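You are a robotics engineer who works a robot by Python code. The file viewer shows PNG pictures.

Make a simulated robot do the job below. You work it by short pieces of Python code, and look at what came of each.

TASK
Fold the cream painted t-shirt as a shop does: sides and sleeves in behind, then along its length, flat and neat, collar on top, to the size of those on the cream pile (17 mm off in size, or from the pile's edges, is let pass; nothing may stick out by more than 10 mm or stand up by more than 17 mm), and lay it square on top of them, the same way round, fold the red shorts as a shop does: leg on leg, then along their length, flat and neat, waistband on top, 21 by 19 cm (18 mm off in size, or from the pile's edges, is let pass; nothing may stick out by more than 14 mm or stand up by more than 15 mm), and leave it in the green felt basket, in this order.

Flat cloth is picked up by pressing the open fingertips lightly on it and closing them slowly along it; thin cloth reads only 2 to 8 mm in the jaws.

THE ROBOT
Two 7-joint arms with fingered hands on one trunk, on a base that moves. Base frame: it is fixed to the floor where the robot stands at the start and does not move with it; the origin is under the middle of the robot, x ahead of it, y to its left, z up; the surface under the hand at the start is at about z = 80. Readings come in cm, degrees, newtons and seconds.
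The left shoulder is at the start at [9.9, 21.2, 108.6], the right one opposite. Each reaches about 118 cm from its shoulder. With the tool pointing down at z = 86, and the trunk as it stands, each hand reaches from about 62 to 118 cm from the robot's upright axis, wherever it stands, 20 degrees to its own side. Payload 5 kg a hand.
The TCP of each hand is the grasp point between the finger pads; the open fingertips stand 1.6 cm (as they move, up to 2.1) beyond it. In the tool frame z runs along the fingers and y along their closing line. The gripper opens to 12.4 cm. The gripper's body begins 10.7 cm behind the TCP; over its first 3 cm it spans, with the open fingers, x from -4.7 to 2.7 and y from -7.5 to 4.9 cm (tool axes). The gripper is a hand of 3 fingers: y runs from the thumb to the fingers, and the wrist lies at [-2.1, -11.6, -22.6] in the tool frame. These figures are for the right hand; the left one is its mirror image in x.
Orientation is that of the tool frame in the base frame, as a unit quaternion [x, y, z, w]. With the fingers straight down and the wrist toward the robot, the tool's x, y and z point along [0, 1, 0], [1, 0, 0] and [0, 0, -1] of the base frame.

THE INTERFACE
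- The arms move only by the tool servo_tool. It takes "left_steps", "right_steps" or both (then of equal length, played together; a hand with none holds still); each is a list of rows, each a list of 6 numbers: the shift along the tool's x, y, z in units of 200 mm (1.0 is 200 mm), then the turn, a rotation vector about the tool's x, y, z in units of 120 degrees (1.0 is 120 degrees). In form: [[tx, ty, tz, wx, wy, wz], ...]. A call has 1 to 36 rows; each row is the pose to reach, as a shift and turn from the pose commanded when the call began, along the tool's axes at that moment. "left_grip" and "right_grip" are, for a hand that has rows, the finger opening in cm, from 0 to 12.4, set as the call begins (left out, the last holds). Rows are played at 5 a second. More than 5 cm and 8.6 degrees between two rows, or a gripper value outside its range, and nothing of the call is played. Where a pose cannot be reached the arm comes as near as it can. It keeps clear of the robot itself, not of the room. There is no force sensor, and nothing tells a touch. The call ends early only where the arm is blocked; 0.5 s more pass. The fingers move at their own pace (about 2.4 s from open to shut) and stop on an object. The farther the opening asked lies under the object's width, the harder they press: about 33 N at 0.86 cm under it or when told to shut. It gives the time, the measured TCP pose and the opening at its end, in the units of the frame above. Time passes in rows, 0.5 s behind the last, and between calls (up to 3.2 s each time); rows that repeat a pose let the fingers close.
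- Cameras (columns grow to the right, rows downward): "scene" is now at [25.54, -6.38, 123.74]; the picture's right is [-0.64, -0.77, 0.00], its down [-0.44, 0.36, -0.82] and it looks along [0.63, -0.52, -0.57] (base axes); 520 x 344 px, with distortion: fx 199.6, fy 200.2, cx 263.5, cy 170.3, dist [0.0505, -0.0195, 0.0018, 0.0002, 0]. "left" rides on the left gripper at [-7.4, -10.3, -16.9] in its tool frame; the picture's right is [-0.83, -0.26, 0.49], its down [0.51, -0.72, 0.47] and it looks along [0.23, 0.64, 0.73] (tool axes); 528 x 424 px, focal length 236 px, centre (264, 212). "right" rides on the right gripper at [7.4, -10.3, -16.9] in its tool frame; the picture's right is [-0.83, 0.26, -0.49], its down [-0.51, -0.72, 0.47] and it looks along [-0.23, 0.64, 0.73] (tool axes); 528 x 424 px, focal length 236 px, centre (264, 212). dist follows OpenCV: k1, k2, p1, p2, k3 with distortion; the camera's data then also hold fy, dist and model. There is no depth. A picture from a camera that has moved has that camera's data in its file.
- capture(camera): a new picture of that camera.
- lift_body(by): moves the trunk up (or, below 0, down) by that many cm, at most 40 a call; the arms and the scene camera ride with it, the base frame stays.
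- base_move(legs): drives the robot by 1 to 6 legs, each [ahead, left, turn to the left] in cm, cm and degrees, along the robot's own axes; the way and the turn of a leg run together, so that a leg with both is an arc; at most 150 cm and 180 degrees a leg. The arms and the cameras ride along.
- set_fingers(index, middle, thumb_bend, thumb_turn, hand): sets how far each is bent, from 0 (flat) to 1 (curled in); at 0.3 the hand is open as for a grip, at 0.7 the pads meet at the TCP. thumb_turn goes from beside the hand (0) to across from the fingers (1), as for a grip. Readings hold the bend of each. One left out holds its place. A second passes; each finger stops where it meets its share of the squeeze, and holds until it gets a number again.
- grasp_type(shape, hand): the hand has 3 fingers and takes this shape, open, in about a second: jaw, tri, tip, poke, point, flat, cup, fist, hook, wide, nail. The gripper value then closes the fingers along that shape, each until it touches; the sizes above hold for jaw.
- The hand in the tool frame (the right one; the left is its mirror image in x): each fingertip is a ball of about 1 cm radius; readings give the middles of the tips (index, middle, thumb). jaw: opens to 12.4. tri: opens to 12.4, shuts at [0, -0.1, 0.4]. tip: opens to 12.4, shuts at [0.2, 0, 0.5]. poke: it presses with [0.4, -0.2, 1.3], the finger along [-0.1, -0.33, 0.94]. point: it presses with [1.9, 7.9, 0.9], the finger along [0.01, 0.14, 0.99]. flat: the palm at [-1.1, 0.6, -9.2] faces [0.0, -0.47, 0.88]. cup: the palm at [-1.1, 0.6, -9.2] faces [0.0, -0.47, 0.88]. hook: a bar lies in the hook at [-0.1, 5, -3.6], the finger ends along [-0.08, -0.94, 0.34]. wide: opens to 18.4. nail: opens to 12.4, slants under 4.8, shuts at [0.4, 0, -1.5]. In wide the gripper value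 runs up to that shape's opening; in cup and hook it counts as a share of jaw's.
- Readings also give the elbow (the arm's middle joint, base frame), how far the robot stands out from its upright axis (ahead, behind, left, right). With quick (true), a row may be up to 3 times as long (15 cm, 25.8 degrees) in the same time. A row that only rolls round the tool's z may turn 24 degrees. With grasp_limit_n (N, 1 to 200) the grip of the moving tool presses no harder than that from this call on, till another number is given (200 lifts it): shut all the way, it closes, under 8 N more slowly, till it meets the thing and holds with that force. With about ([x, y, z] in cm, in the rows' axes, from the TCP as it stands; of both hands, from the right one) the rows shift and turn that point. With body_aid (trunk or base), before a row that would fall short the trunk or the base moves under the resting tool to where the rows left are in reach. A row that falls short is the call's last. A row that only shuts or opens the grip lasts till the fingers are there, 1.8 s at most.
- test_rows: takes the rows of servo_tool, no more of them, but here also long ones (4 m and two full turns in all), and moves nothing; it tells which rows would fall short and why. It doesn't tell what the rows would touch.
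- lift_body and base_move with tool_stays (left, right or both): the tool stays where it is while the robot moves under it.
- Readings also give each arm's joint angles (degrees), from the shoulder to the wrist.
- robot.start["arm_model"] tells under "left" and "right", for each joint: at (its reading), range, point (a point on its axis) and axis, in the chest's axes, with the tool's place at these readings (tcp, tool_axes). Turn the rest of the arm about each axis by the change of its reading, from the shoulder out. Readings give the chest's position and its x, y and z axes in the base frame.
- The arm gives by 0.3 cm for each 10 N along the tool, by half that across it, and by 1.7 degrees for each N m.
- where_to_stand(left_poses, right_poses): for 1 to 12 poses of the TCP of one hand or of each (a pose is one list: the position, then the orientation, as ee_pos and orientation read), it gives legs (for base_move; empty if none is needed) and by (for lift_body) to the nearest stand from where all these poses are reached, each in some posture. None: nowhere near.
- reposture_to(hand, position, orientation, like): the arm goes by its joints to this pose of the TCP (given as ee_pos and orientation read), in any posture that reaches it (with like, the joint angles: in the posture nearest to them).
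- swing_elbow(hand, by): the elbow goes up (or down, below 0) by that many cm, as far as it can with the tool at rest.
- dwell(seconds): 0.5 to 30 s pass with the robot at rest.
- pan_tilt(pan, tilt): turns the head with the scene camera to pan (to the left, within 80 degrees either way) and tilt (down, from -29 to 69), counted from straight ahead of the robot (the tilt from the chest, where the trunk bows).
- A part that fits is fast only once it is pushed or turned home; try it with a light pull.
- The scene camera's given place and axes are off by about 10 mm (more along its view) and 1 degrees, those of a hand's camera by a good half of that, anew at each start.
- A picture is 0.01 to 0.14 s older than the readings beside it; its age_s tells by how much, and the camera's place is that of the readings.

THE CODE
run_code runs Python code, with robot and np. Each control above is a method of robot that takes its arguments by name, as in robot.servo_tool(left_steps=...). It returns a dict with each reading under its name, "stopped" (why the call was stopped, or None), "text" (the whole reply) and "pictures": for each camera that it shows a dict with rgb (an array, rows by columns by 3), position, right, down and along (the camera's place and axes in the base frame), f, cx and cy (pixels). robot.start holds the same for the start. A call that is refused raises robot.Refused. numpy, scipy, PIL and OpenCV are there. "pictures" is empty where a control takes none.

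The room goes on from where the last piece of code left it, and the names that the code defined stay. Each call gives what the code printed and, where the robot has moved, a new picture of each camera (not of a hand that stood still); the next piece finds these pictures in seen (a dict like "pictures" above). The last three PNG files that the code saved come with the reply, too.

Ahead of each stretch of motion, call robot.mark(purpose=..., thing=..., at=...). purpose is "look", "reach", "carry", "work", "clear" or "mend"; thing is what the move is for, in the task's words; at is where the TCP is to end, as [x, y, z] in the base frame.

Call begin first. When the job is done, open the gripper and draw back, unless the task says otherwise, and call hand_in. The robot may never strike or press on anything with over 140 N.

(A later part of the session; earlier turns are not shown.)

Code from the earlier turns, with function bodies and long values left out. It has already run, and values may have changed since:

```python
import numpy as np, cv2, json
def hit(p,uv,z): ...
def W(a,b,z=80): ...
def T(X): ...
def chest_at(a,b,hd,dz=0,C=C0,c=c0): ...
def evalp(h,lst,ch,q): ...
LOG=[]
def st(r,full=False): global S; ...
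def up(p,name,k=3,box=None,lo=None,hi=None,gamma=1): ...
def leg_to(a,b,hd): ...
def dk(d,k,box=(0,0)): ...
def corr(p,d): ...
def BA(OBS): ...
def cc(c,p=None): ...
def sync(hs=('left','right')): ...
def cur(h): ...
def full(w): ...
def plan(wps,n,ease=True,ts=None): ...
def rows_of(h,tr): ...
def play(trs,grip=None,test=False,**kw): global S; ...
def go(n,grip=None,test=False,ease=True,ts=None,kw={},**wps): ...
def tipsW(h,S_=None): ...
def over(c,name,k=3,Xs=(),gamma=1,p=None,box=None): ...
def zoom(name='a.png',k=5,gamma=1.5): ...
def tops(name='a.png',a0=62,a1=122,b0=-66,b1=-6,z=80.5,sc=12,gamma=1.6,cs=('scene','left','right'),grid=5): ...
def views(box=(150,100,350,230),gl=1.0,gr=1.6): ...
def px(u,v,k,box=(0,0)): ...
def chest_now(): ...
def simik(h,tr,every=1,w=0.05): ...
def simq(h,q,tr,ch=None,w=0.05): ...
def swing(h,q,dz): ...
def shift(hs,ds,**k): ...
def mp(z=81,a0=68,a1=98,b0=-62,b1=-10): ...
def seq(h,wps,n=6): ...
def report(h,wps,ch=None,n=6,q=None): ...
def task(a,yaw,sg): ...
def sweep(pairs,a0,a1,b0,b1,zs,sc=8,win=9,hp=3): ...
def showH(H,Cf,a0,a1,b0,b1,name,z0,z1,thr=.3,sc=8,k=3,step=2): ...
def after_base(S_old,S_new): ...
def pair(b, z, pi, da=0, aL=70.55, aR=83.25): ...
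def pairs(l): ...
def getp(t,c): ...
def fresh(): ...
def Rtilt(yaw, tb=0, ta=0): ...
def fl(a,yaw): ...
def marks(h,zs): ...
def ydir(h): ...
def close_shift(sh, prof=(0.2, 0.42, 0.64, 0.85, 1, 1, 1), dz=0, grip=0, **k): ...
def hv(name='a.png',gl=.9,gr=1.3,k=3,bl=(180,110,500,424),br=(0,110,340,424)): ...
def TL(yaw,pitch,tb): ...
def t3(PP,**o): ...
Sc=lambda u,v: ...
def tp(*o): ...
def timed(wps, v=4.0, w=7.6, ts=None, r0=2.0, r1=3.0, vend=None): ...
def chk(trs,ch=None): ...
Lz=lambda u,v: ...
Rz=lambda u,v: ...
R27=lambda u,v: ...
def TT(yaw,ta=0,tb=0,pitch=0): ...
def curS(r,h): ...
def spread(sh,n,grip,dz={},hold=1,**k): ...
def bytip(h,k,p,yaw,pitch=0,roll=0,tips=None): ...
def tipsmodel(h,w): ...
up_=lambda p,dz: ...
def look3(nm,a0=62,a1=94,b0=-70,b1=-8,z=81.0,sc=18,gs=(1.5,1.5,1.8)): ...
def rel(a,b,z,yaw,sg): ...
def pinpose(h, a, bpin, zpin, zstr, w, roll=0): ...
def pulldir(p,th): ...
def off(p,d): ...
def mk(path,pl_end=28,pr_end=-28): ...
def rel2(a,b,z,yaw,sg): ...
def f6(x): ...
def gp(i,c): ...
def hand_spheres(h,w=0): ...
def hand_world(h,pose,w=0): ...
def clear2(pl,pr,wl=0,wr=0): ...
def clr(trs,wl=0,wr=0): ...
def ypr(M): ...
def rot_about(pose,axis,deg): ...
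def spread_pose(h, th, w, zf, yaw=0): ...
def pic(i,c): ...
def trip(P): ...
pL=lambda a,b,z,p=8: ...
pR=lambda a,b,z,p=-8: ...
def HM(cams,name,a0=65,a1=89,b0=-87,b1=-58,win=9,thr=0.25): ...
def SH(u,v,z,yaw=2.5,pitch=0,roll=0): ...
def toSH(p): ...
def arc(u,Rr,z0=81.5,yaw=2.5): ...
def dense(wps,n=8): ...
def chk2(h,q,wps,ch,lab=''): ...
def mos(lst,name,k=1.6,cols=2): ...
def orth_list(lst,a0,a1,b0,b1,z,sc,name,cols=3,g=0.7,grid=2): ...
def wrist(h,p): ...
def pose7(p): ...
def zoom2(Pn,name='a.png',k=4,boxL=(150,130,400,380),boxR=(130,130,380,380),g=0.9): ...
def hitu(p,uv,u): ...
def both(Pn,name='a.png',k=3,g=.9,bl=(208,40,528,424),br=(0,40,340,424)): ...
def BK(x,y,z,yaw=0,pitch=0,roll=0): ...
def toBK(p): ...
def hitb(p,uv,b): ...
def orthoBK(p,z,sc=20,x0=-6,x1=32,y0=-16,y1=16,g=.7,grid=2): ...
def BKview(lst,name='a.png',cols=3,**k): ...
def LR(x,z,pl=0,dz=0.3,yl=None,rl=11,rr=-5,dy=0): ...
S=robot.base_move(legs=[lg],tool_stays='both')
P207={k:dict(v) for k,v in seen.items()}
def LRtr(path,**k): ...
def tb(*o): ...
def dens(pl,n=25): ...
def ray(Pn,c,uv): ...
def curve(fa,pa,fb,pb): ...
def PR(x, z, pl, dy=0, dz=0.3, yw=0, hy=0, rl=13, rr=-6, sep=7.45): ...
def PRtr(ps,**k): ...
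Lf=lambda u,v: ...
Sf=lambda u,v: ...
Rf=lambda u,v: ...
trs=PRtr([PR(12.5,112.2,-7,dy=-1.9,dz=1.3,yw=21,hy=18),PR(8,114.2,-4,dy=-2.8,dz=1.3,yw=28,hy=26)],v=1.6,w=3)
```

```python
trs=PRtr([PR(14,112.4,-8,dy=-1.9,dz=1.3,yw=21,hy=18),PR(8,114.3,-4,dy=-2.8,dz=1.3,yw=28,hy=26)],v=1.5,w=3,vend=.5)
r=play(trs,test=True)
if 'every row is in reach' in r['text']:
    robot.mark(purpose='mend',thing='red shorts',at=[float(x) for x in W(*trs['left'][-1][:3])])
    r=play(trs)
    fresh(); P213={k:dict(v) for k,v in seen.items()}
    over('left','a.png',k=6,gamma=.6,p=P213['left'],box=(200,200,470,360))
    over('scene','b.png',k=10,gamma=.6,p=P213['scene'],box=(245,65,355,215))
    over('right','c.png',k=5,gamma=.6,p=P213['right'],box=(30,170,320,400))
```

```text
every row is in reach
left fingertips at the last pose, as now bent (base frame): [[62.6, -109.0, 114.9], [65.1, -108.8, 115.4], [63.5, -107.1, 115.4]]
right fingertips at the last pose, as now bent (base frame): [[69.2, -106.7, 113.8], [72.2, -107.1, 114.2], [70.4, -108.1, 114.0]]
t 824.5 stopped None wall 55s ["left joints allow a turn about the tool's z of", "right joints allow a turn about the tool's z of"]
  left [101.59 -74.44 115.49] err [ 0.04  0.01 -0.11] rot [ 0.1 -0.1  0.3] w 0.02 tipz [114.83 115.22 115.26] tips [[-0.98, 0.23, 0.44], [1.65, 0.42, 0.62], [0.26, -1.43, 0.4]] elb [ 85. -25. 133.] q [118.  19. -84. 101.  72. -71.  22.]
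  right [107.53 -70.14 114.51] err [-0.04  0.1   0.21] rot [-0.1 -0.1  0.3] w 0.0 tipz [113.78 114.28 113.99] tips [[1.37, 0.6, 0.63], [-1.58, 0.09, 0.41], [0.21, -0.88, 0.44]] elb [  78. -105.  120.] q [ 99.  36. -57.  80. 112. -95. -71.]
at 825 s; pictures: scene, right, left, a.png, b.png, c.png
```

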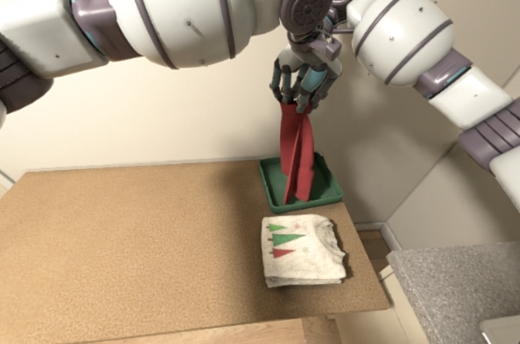

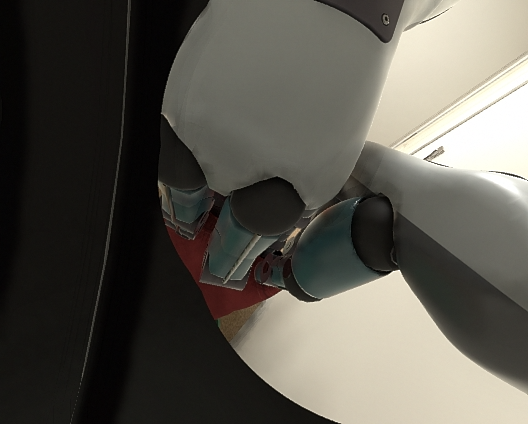

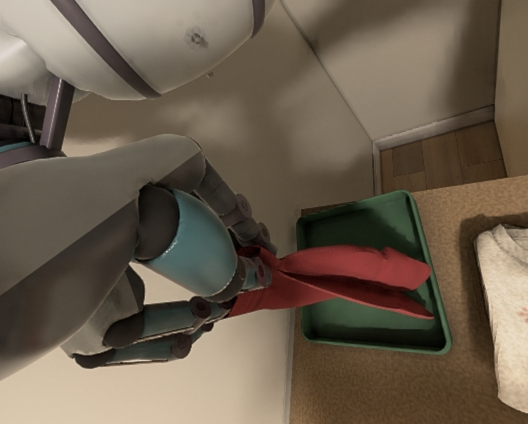

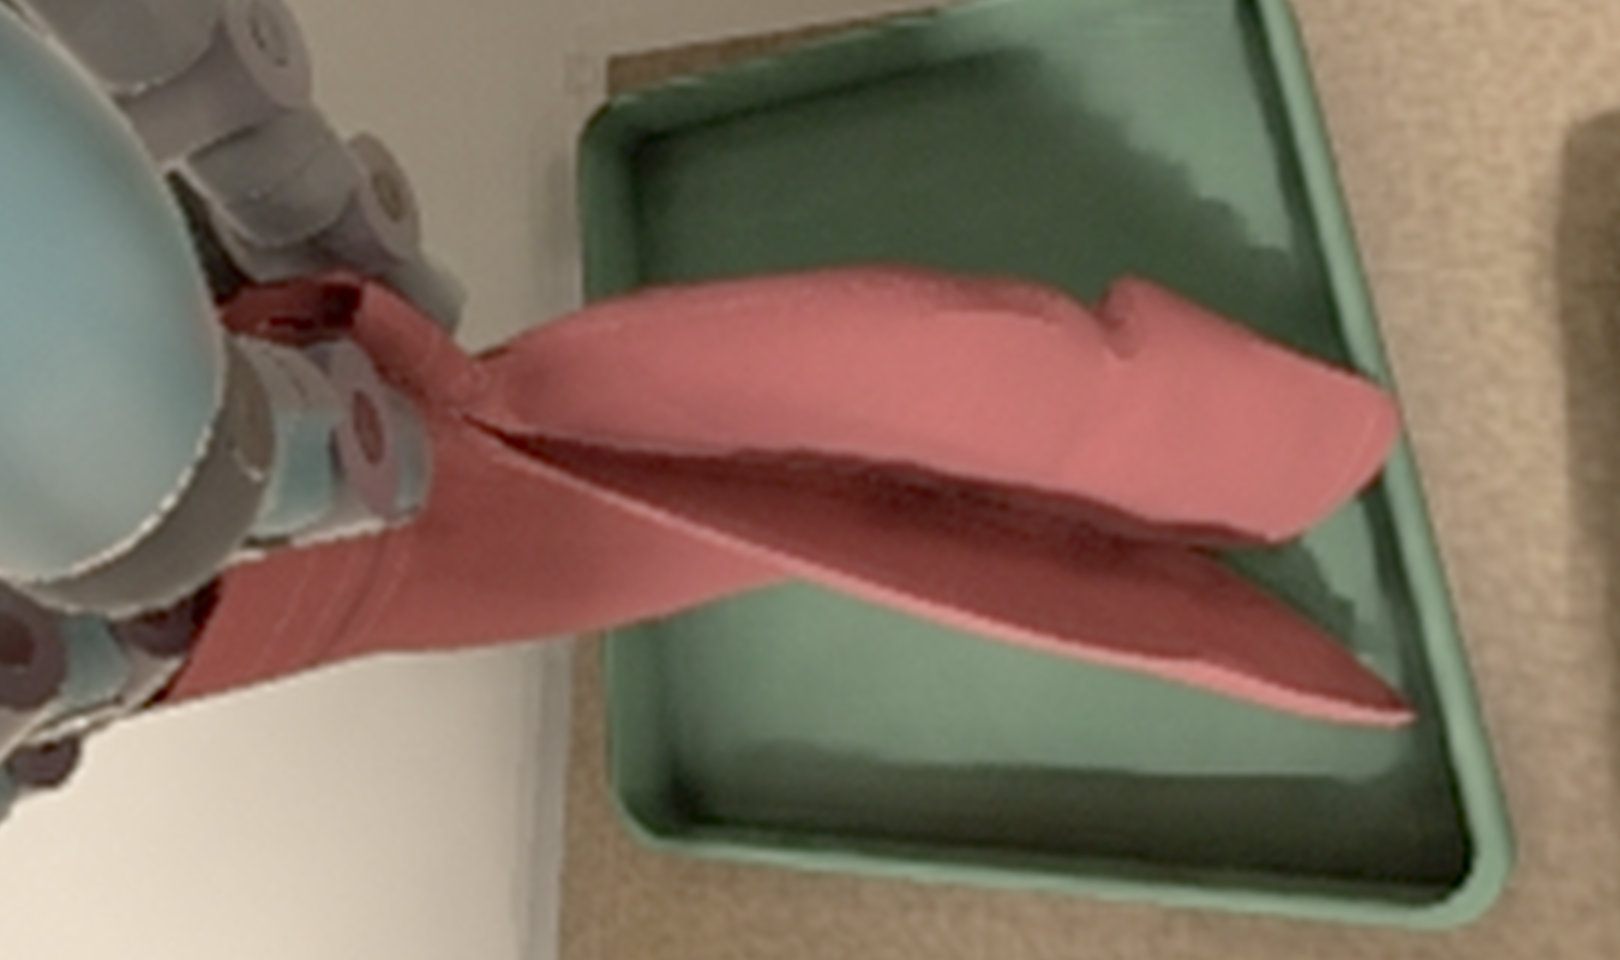

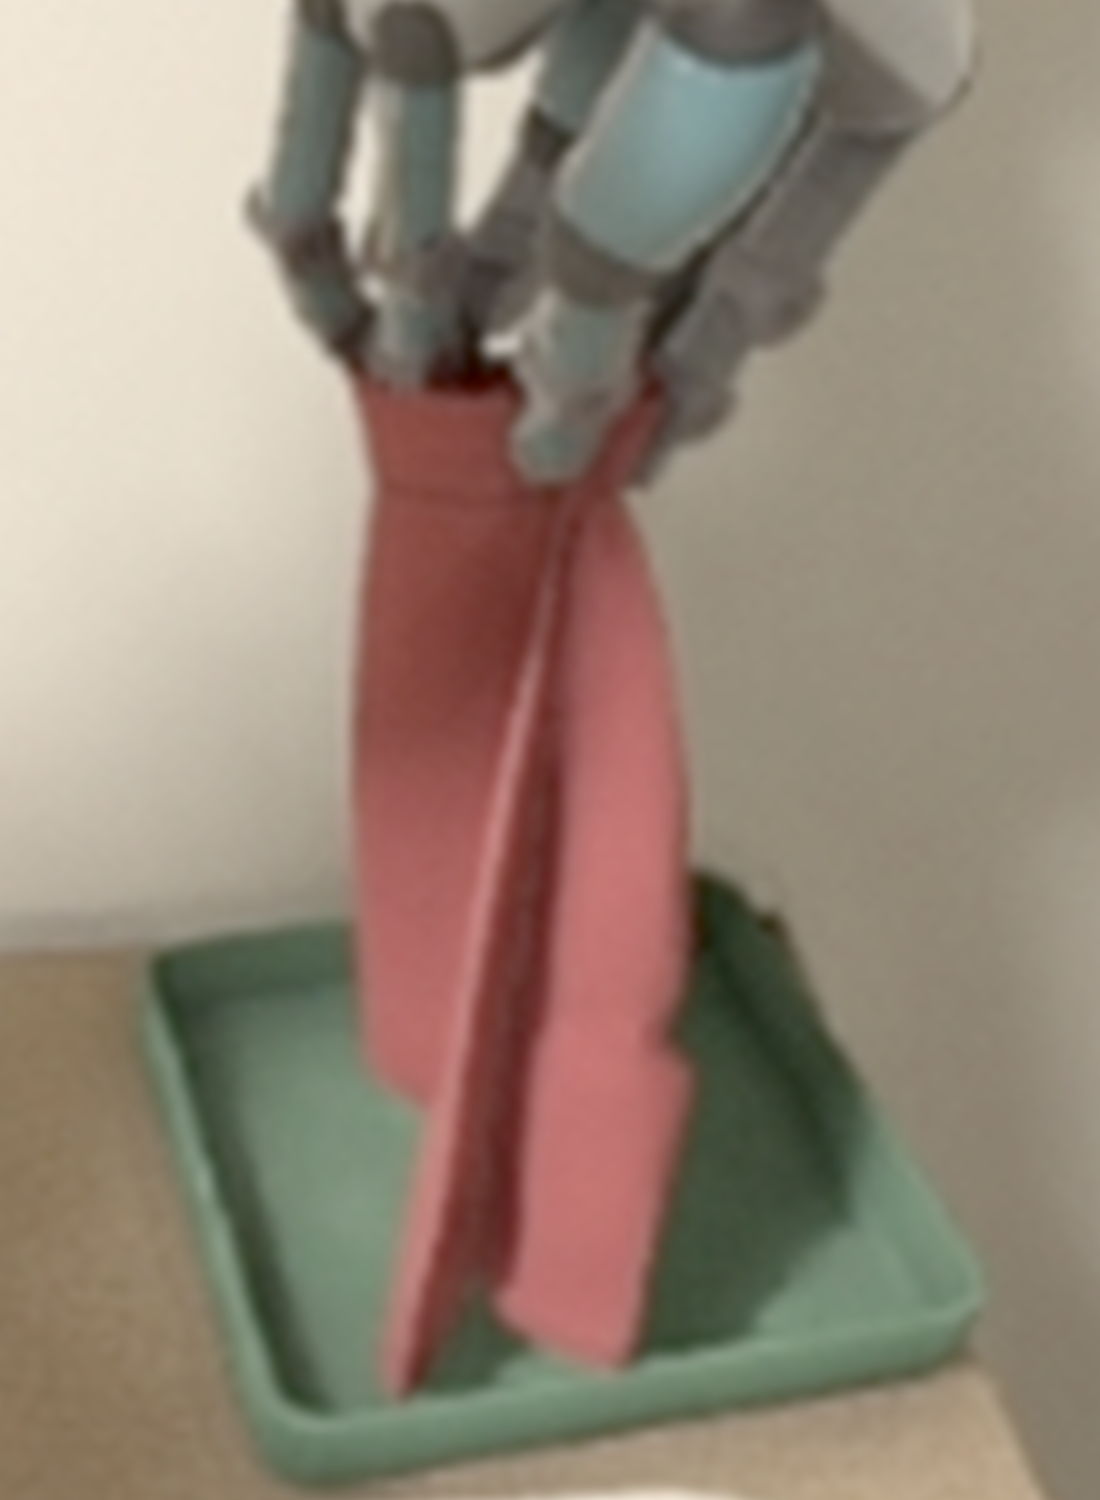

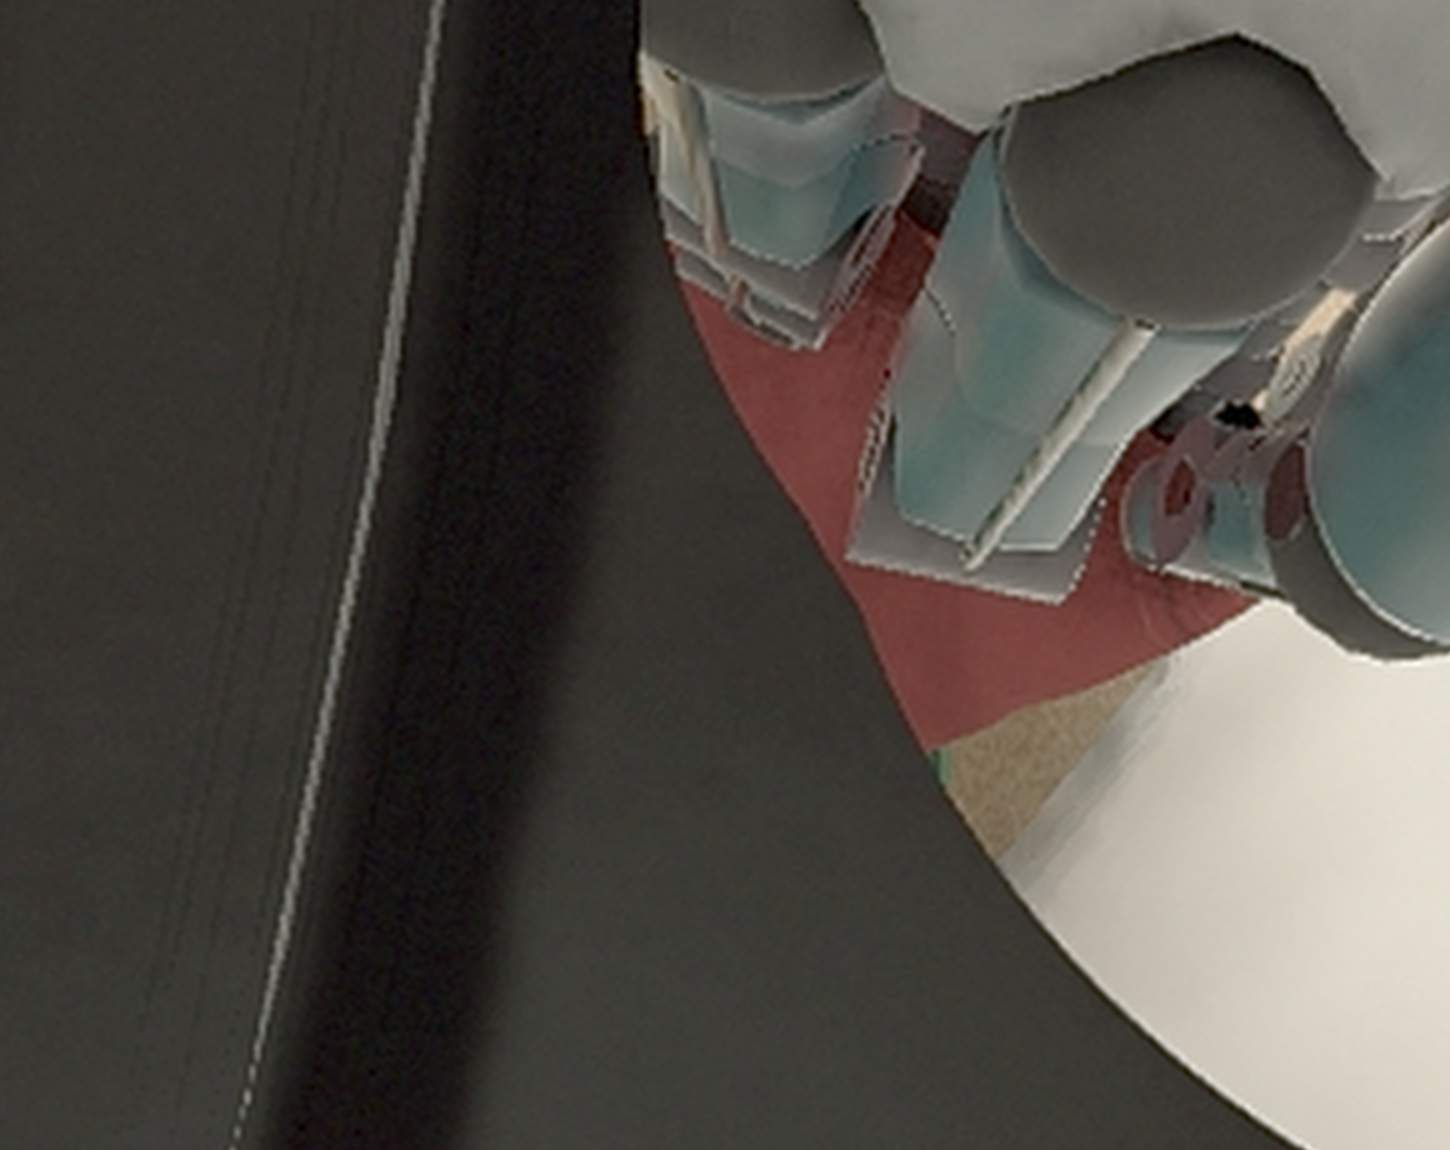

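```python
print(S['t'], toBK(cur('left')), toBK(cur('right')))
Lf=lambda u,v:(P213,'left',px(u,v,6,(200,200))); Sf=lambda u,v:(P213,'scene',px(u,v,10,(245,65)))
print('top outer',tb(Lf(1414,716),Sf(400,1398)))
print('top step',tb(Lf(1200,662),Sf(440,1075)))
print('bot outer',tb(Lf(1397,410),Sf(625,1365)))
print('bot wave',tb(Lf(1275,540),Sf(502,1312)))
print('bot step',tb(Lf(1128,280),Sf(690,1072)))
for z in (82,83,84,85,86): print(z,'top inner (scene ray)',toBK(T(hit(cc('scene',P213['scene']),Sf(370,1070)[2],z))))
for c in ('left','right','scene'): print(c,toBK(T(np.array(cc(c,P213[c])['position']))))
print(S['right_joint angles'])
```

```text
824.5 [  9.72  -2.92 115.6 ] [  6.28   3.57 114.3 ]
top outer ([4.07, -11.57, 84.27], [[0.3, -0.8], [-0.3, -0.1]])
top step ([5.02, -9.75, 98.38], [[-1.0, 2.3], [0.9, 0.3]])
bot outer ([11.37, -13.06, 86.22], [[0.4, -1.2], [-0.5, -0.1]])
bot wave ([8.32, -9.54, 85.38], [[0.3, -0.7], [-0.3, -0.1]])
bot step ([13.15, -9.62, 96.78], [[0.1, -0.2], [-0.1, -0.0]])
82 top inner (scene ray) [ 8.18  5.7  82.  ]
83 top inner (scene ray) [ 7.85  4.81 83.  ]
84 top inner (scene ray) [ 7.52  3.91 84.  ]
85 top inner (scene ray) [ 7.19  3.02 85.  ]
86 top inner (scene ray) [ 6.86  2.13 86.  ]
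left [  5.52 -16.97 131.08]
right [ 20.24  -1.89 129.99]
scene [-11.99 -48.67 142.81]
[98.8, 35.7, -56.6, 80.0, 112.2, -94.6, -70.7]
at 825 s; pictures: none, as the robot has not moved
```

```python
trs=PRtr([PR(8,113.9,-4,dy=-1.2,dz=1.3,yw=26,hy=22),PR(9.3,111.9,-5,dy=-0.6,dz=1.3,yw=25,hy=19),PR(13.5,109.3,-8,dy=-0.5,dz=1.3,yw=22,hy=15),PR(19.5,106.2,-10,dy=-0.5,dz=1.3,yw=18,hy=11)],v=1.3,w=3)
chk(trs); clr(trs,1,1); r=play(trs,test=True); print([wrist('right',p)[0] for p in trs['right']])
print([toBK(p).tolist() for p in trs['left']])
```

```text
left 16 rows; maxstep 4.0 |q6|min 67.0 err 0.0 marg 28.0 end [113.   5. -87.  82.  77. -67.   1.] elb [ 86. -37. 129.]
right 16 rows; maxstep 2.0 |q6|min 87.0 err 0.0 marg 21.0 end [ 91.  44. -54.  74. 113. -87. -76.] elb [  73. -110.  117.]
hand clearance 0.7
every row is in reach
left fingertips at the last pose, as now bent (base frame): [[61.4, -119.7, 106.8], [63.9, -120.3, 107.3], [62.8, -118.2, 107.5]]
right fingertips at the last pose, as now bent (base frame): [[68.4, -118.6, 105.7], [71.2, -119.8, 106.2], [69.3, -120.3, 105.8]]
[np.float64(113.2), np.float64(113.7), np.float64(114.0), np.float64(114.1), np.float64(114.2), np.float64(114.2), np.float64(114.2), np.float64(114.2), np.float64(114.2), np.float64(114.2), np.float64(114.2), np.float64(114.2), np.float64(114.2), np.float64(114.2), np.float64(114.2), np.float64(114.2)]
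[[9.65, -2.63, 115.59], [9.58, -1.8, 115.42], [9.83, -1.1, 114.72], [10.42, -0.88, 113.76], [11.17, -0.76, 112.88], [12.07, -0.73, 112.2], [13.06, -0.74, 111.61], [14.06, -0.77, 111.06], [15.06, -0.78, 110.49], [16.05, -0.79, 109.91], [17.06, -0.8, 109.35], [18.07, -0.81, 108.81], [19.09, -0.83, 108.27], [19.95, -0.85, 107.84], [20.46, -0.86, 107.58], [20.63, -0.87, 107.5]]
at 826 s; pictures: scene
```

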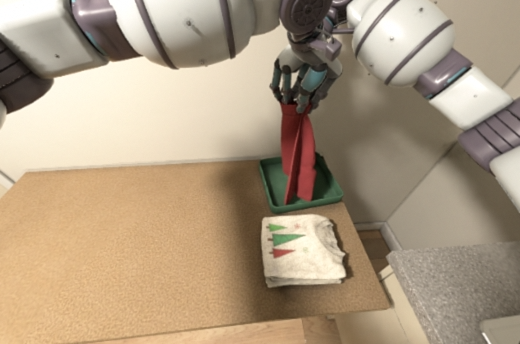

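```python
fresh(); P214={k:dict(v) for k,v in seen.items()}
over('left','a.png',k=6,gamma=.6,p=P214['left'],box=(200,200,470,360))
over('scene','b.png',k=10,gamma=.6,p=P214['scene'],box=(245,65,355,215))
```

```text
at 826 s; pictures: a.png, b.png
```

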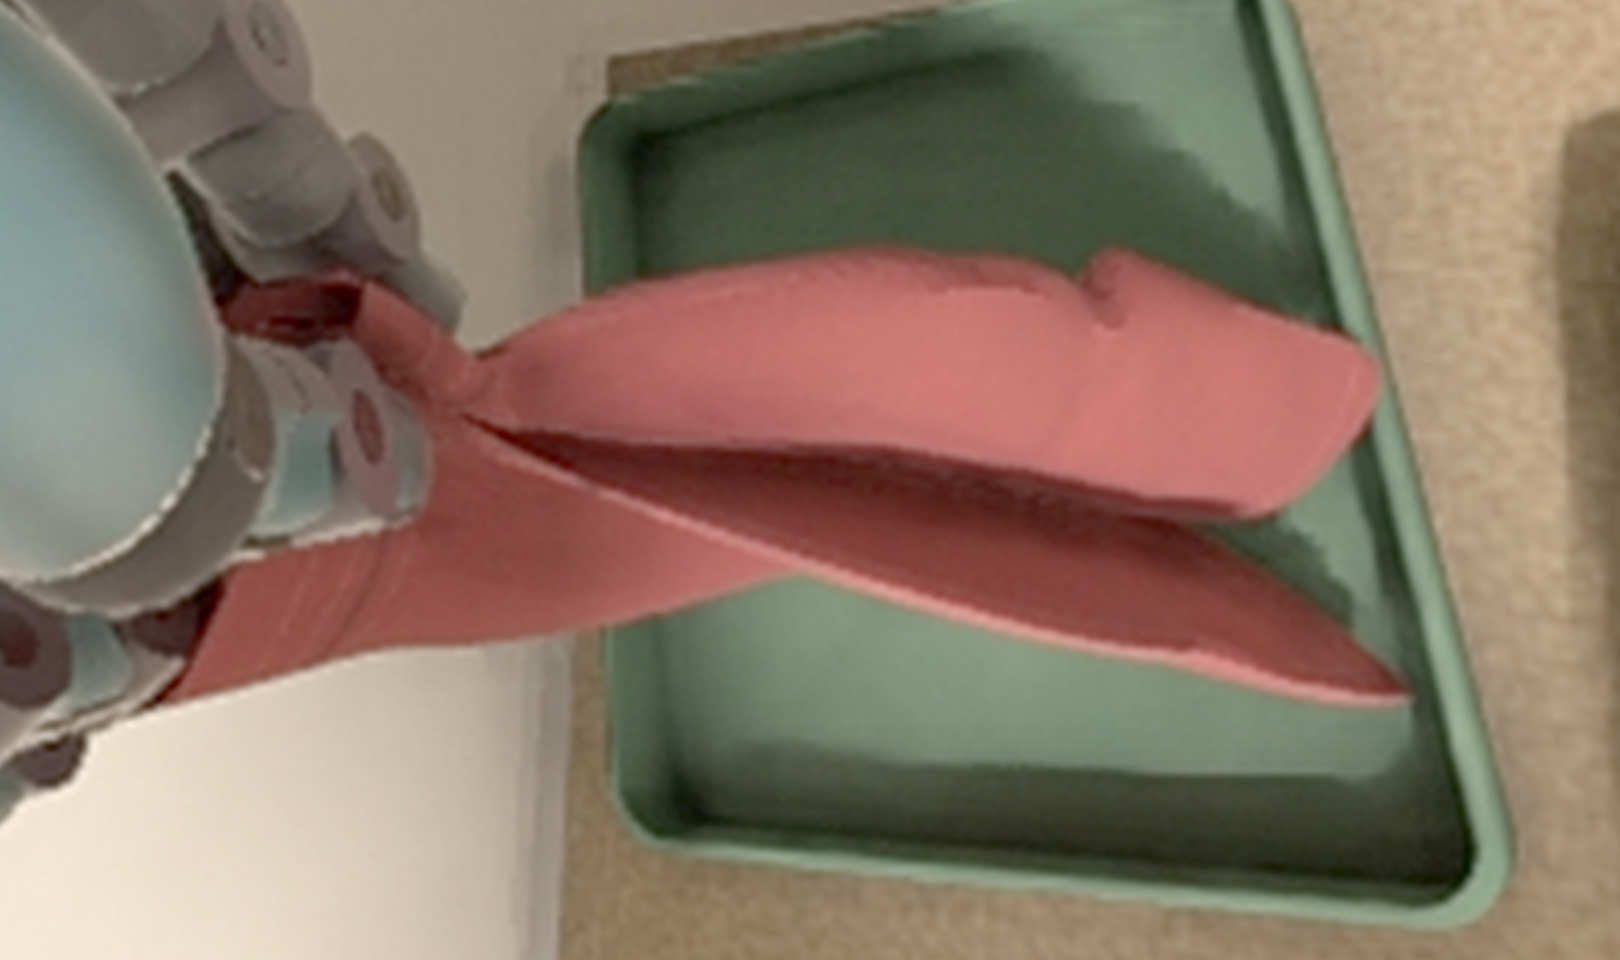

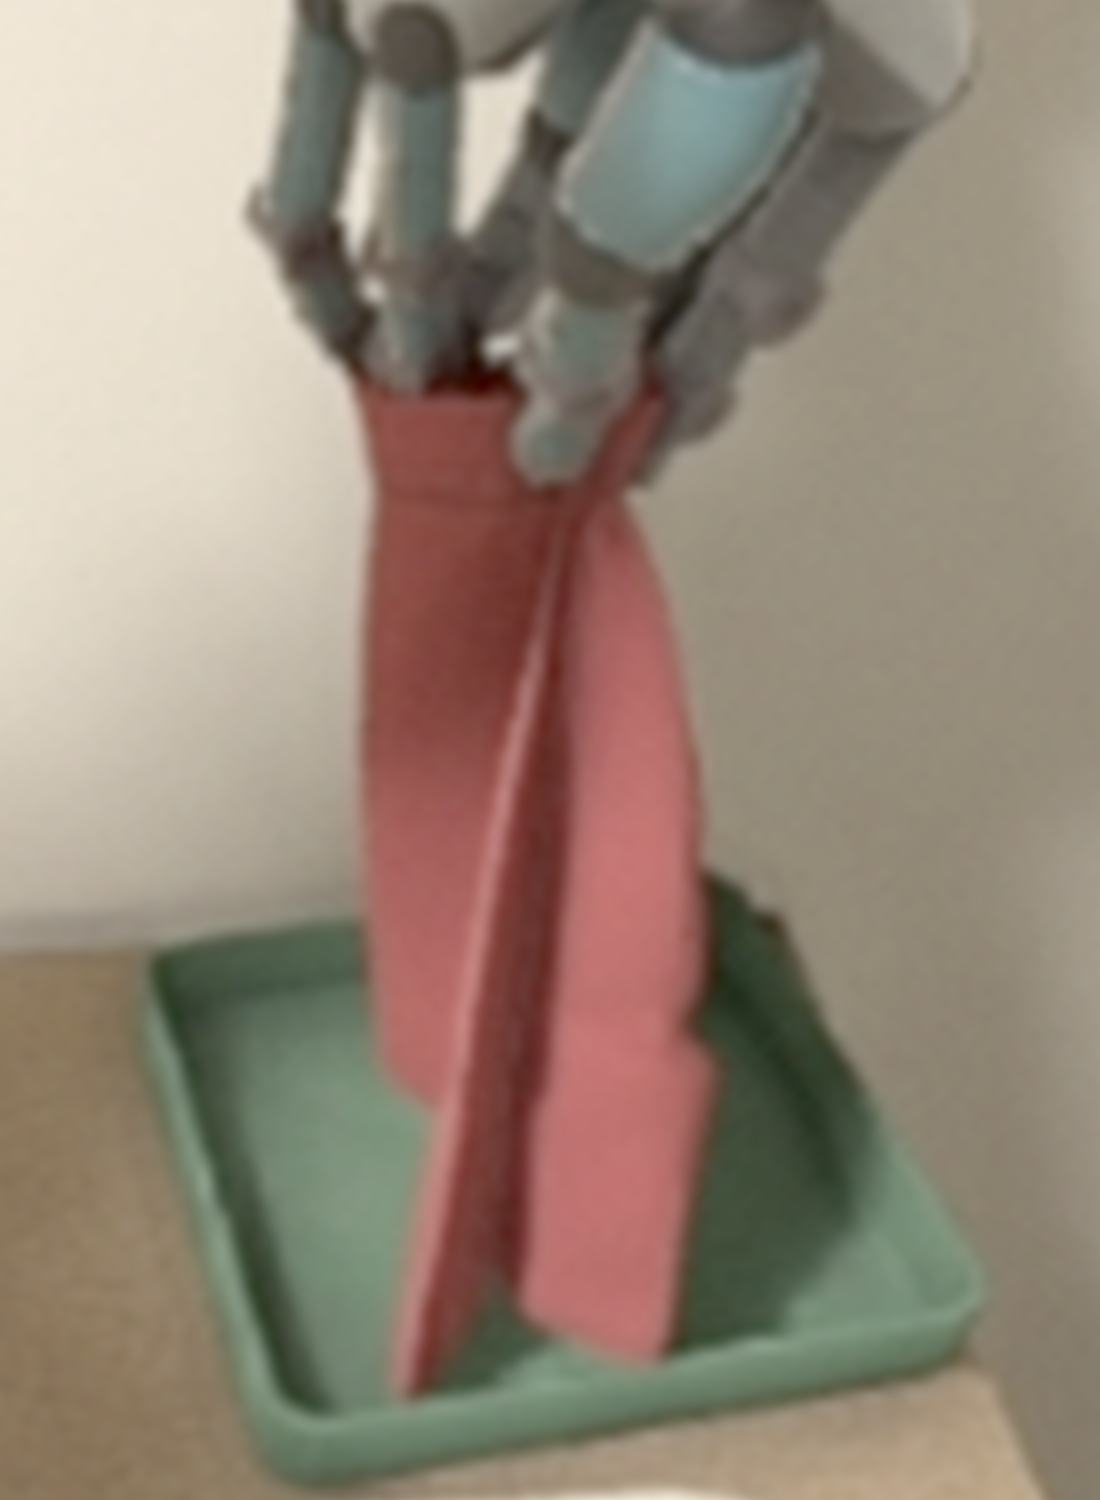

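```python
trs=PRtr([PR(8,114.2,-4,dy=-1.3,dz=1.3,yw=26,hy=22),PR(8.4,113.2,-4.5,dy=-0.5,dz=1.3,yw=25,hy=20),PR(9.6,111.7,-5,dy=-0.45,dz=1.3,yw=25,hy=19),PR(13.5,109.3,-8,dy=-0.5,dz=1.3,yw=22,hy=15),PR(19.5,106.2,-10,dy=-0.5,dz=1.3,yw=18,hy=11)],v=1.1,w=3)
r=play(trs,test=True)
if 'every row is in reach' in r['text']:
    robot.mark(purpose='carry',thing='red shorts',at=[float(x) for x in W(*trs['left'][-1][:3])])
    r=play(trs)
    fresh(); P215={k:dict(v) for k,v in seen.items()}
    both(P215,name='a.png',g=.7)
    BKview([(P215,'left',81.5),(P215,'scene',81.5)],name='b.png',cols=2,sc=20,x0=-8,x1=36,y0=-18,y1=18)
```

```text
every row is in reach
left fingertips at the last pose, as now bent (base frame): [[61.4, -119.7, 106.8], [63.9, -120.3, 107.3], [62.8, -118.2, 107.5]]
right fingertips at the last pose, as now bent (base frame): [[68.4, -118.6, 105.7], [71.2, -119.8, 106.2], [69.3, -120.3, 105.8]]
t 830.4 stopped None wall 29s ["left joints allow a turn about the tool's z of", "right joints allow a turn about the tool's z of"]
  left [104.85 -84.97 107.51] err [-0.07  0.06  0.01] rot [ 0.1 -0.1 -0.1] w 0.02 tipz [106.71 107.21 107.43] tips [[-1.02, 0.27, 0.55], [1.65, 0.42, 0.62], [0.26, -1.43, 0.4]] elb [ 86. -37. 129.] q [114.   5. -87.  82.  77. -67.   1.]
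  right [111.42 -81.93 106.53] err [-0.15  0.    0.33] rot [ 0.1  0.1 -0.3] w 0.0 tipz [105.87 106.31 105.93] tips [[1.37, 0.6, 0.63], [-1.58, 0.09, 0.41], [0.21, -0.88, 0.44]] elb [  73. -110.  117.] q [ 91.  44. -54.  74. 113. -88. -76.]
at 830 s; pictures: scene, right, left, a.png, b.png
```

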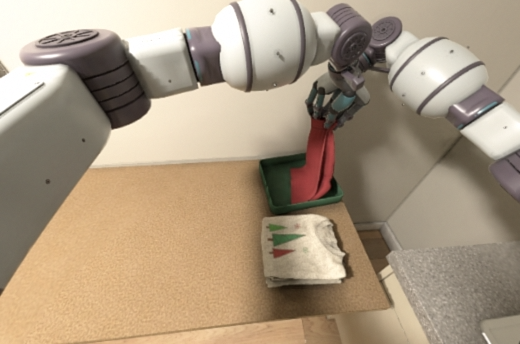

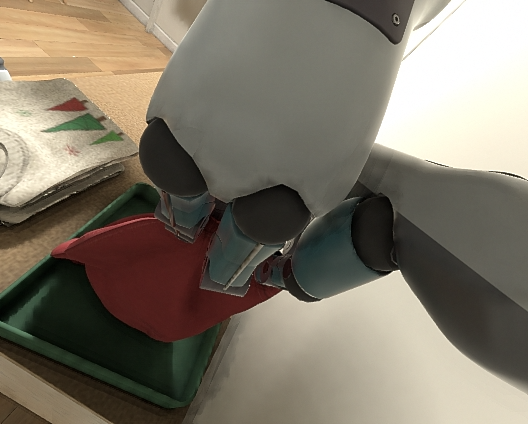

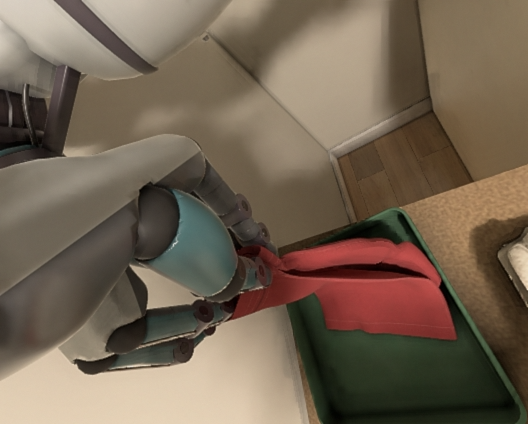

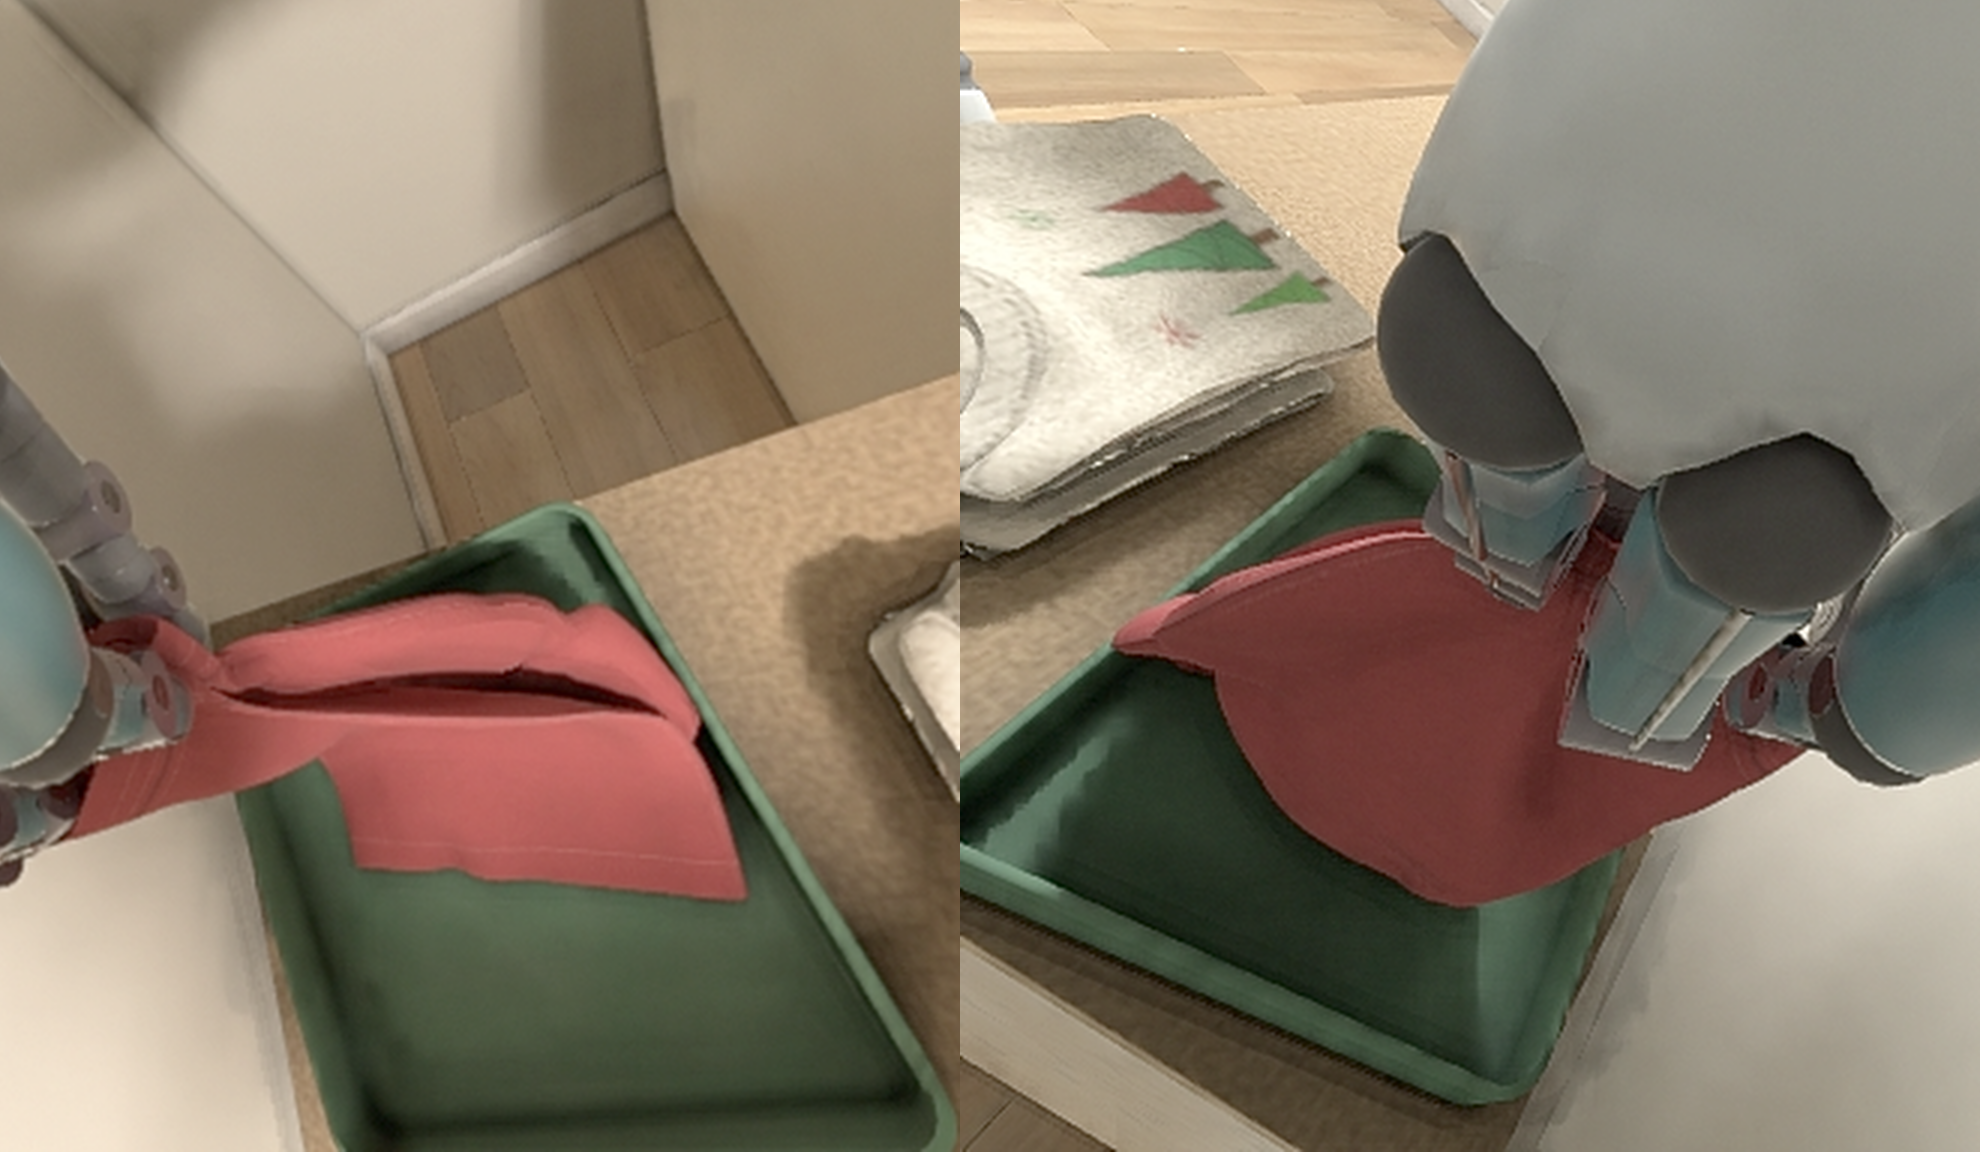

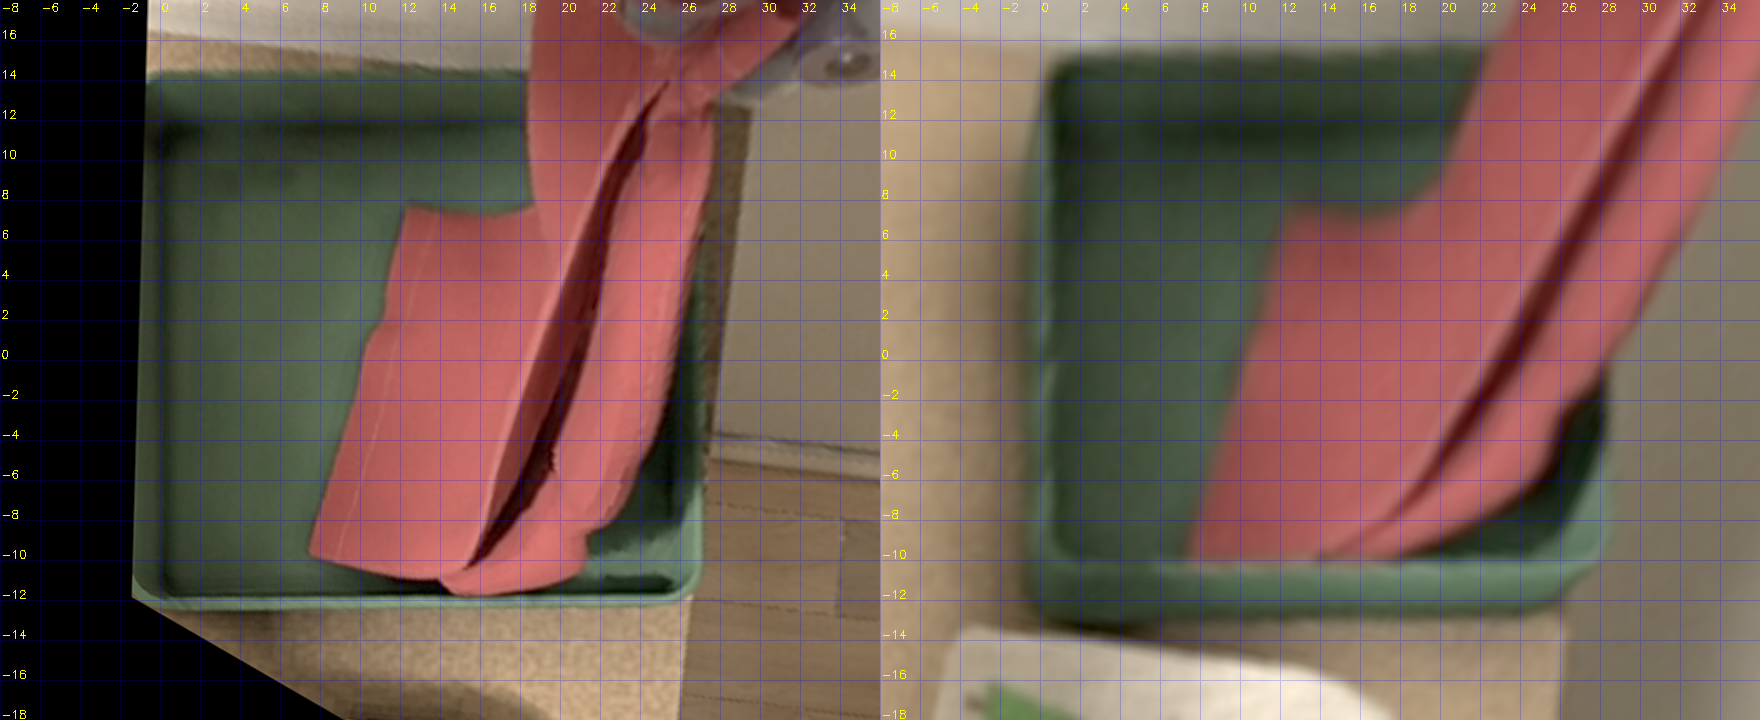

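```python
over('left','a.png',k=8,gamma=.55,p=P215['left'],box=(290,195,490,355))
over('scene','b.png',k=12,gamma=.6,p=P215['scene'],box=(270,130,355,215))
over('right','c.png',k=7,gamma=.5,p=P215['right'],box=(20,195,240,365))
for c in ('left','right','scene'): print(c,toBK(T(np.array(cc(c,P215[c])['position']))))
```

```text
left [ 14.68 -13.18 123.94]
right [ 32.14  -2.49 120.64]
scene [-11.99 -48.67 142.8 ]
at 830 s; pictures: a.png, b.png, c.png
```

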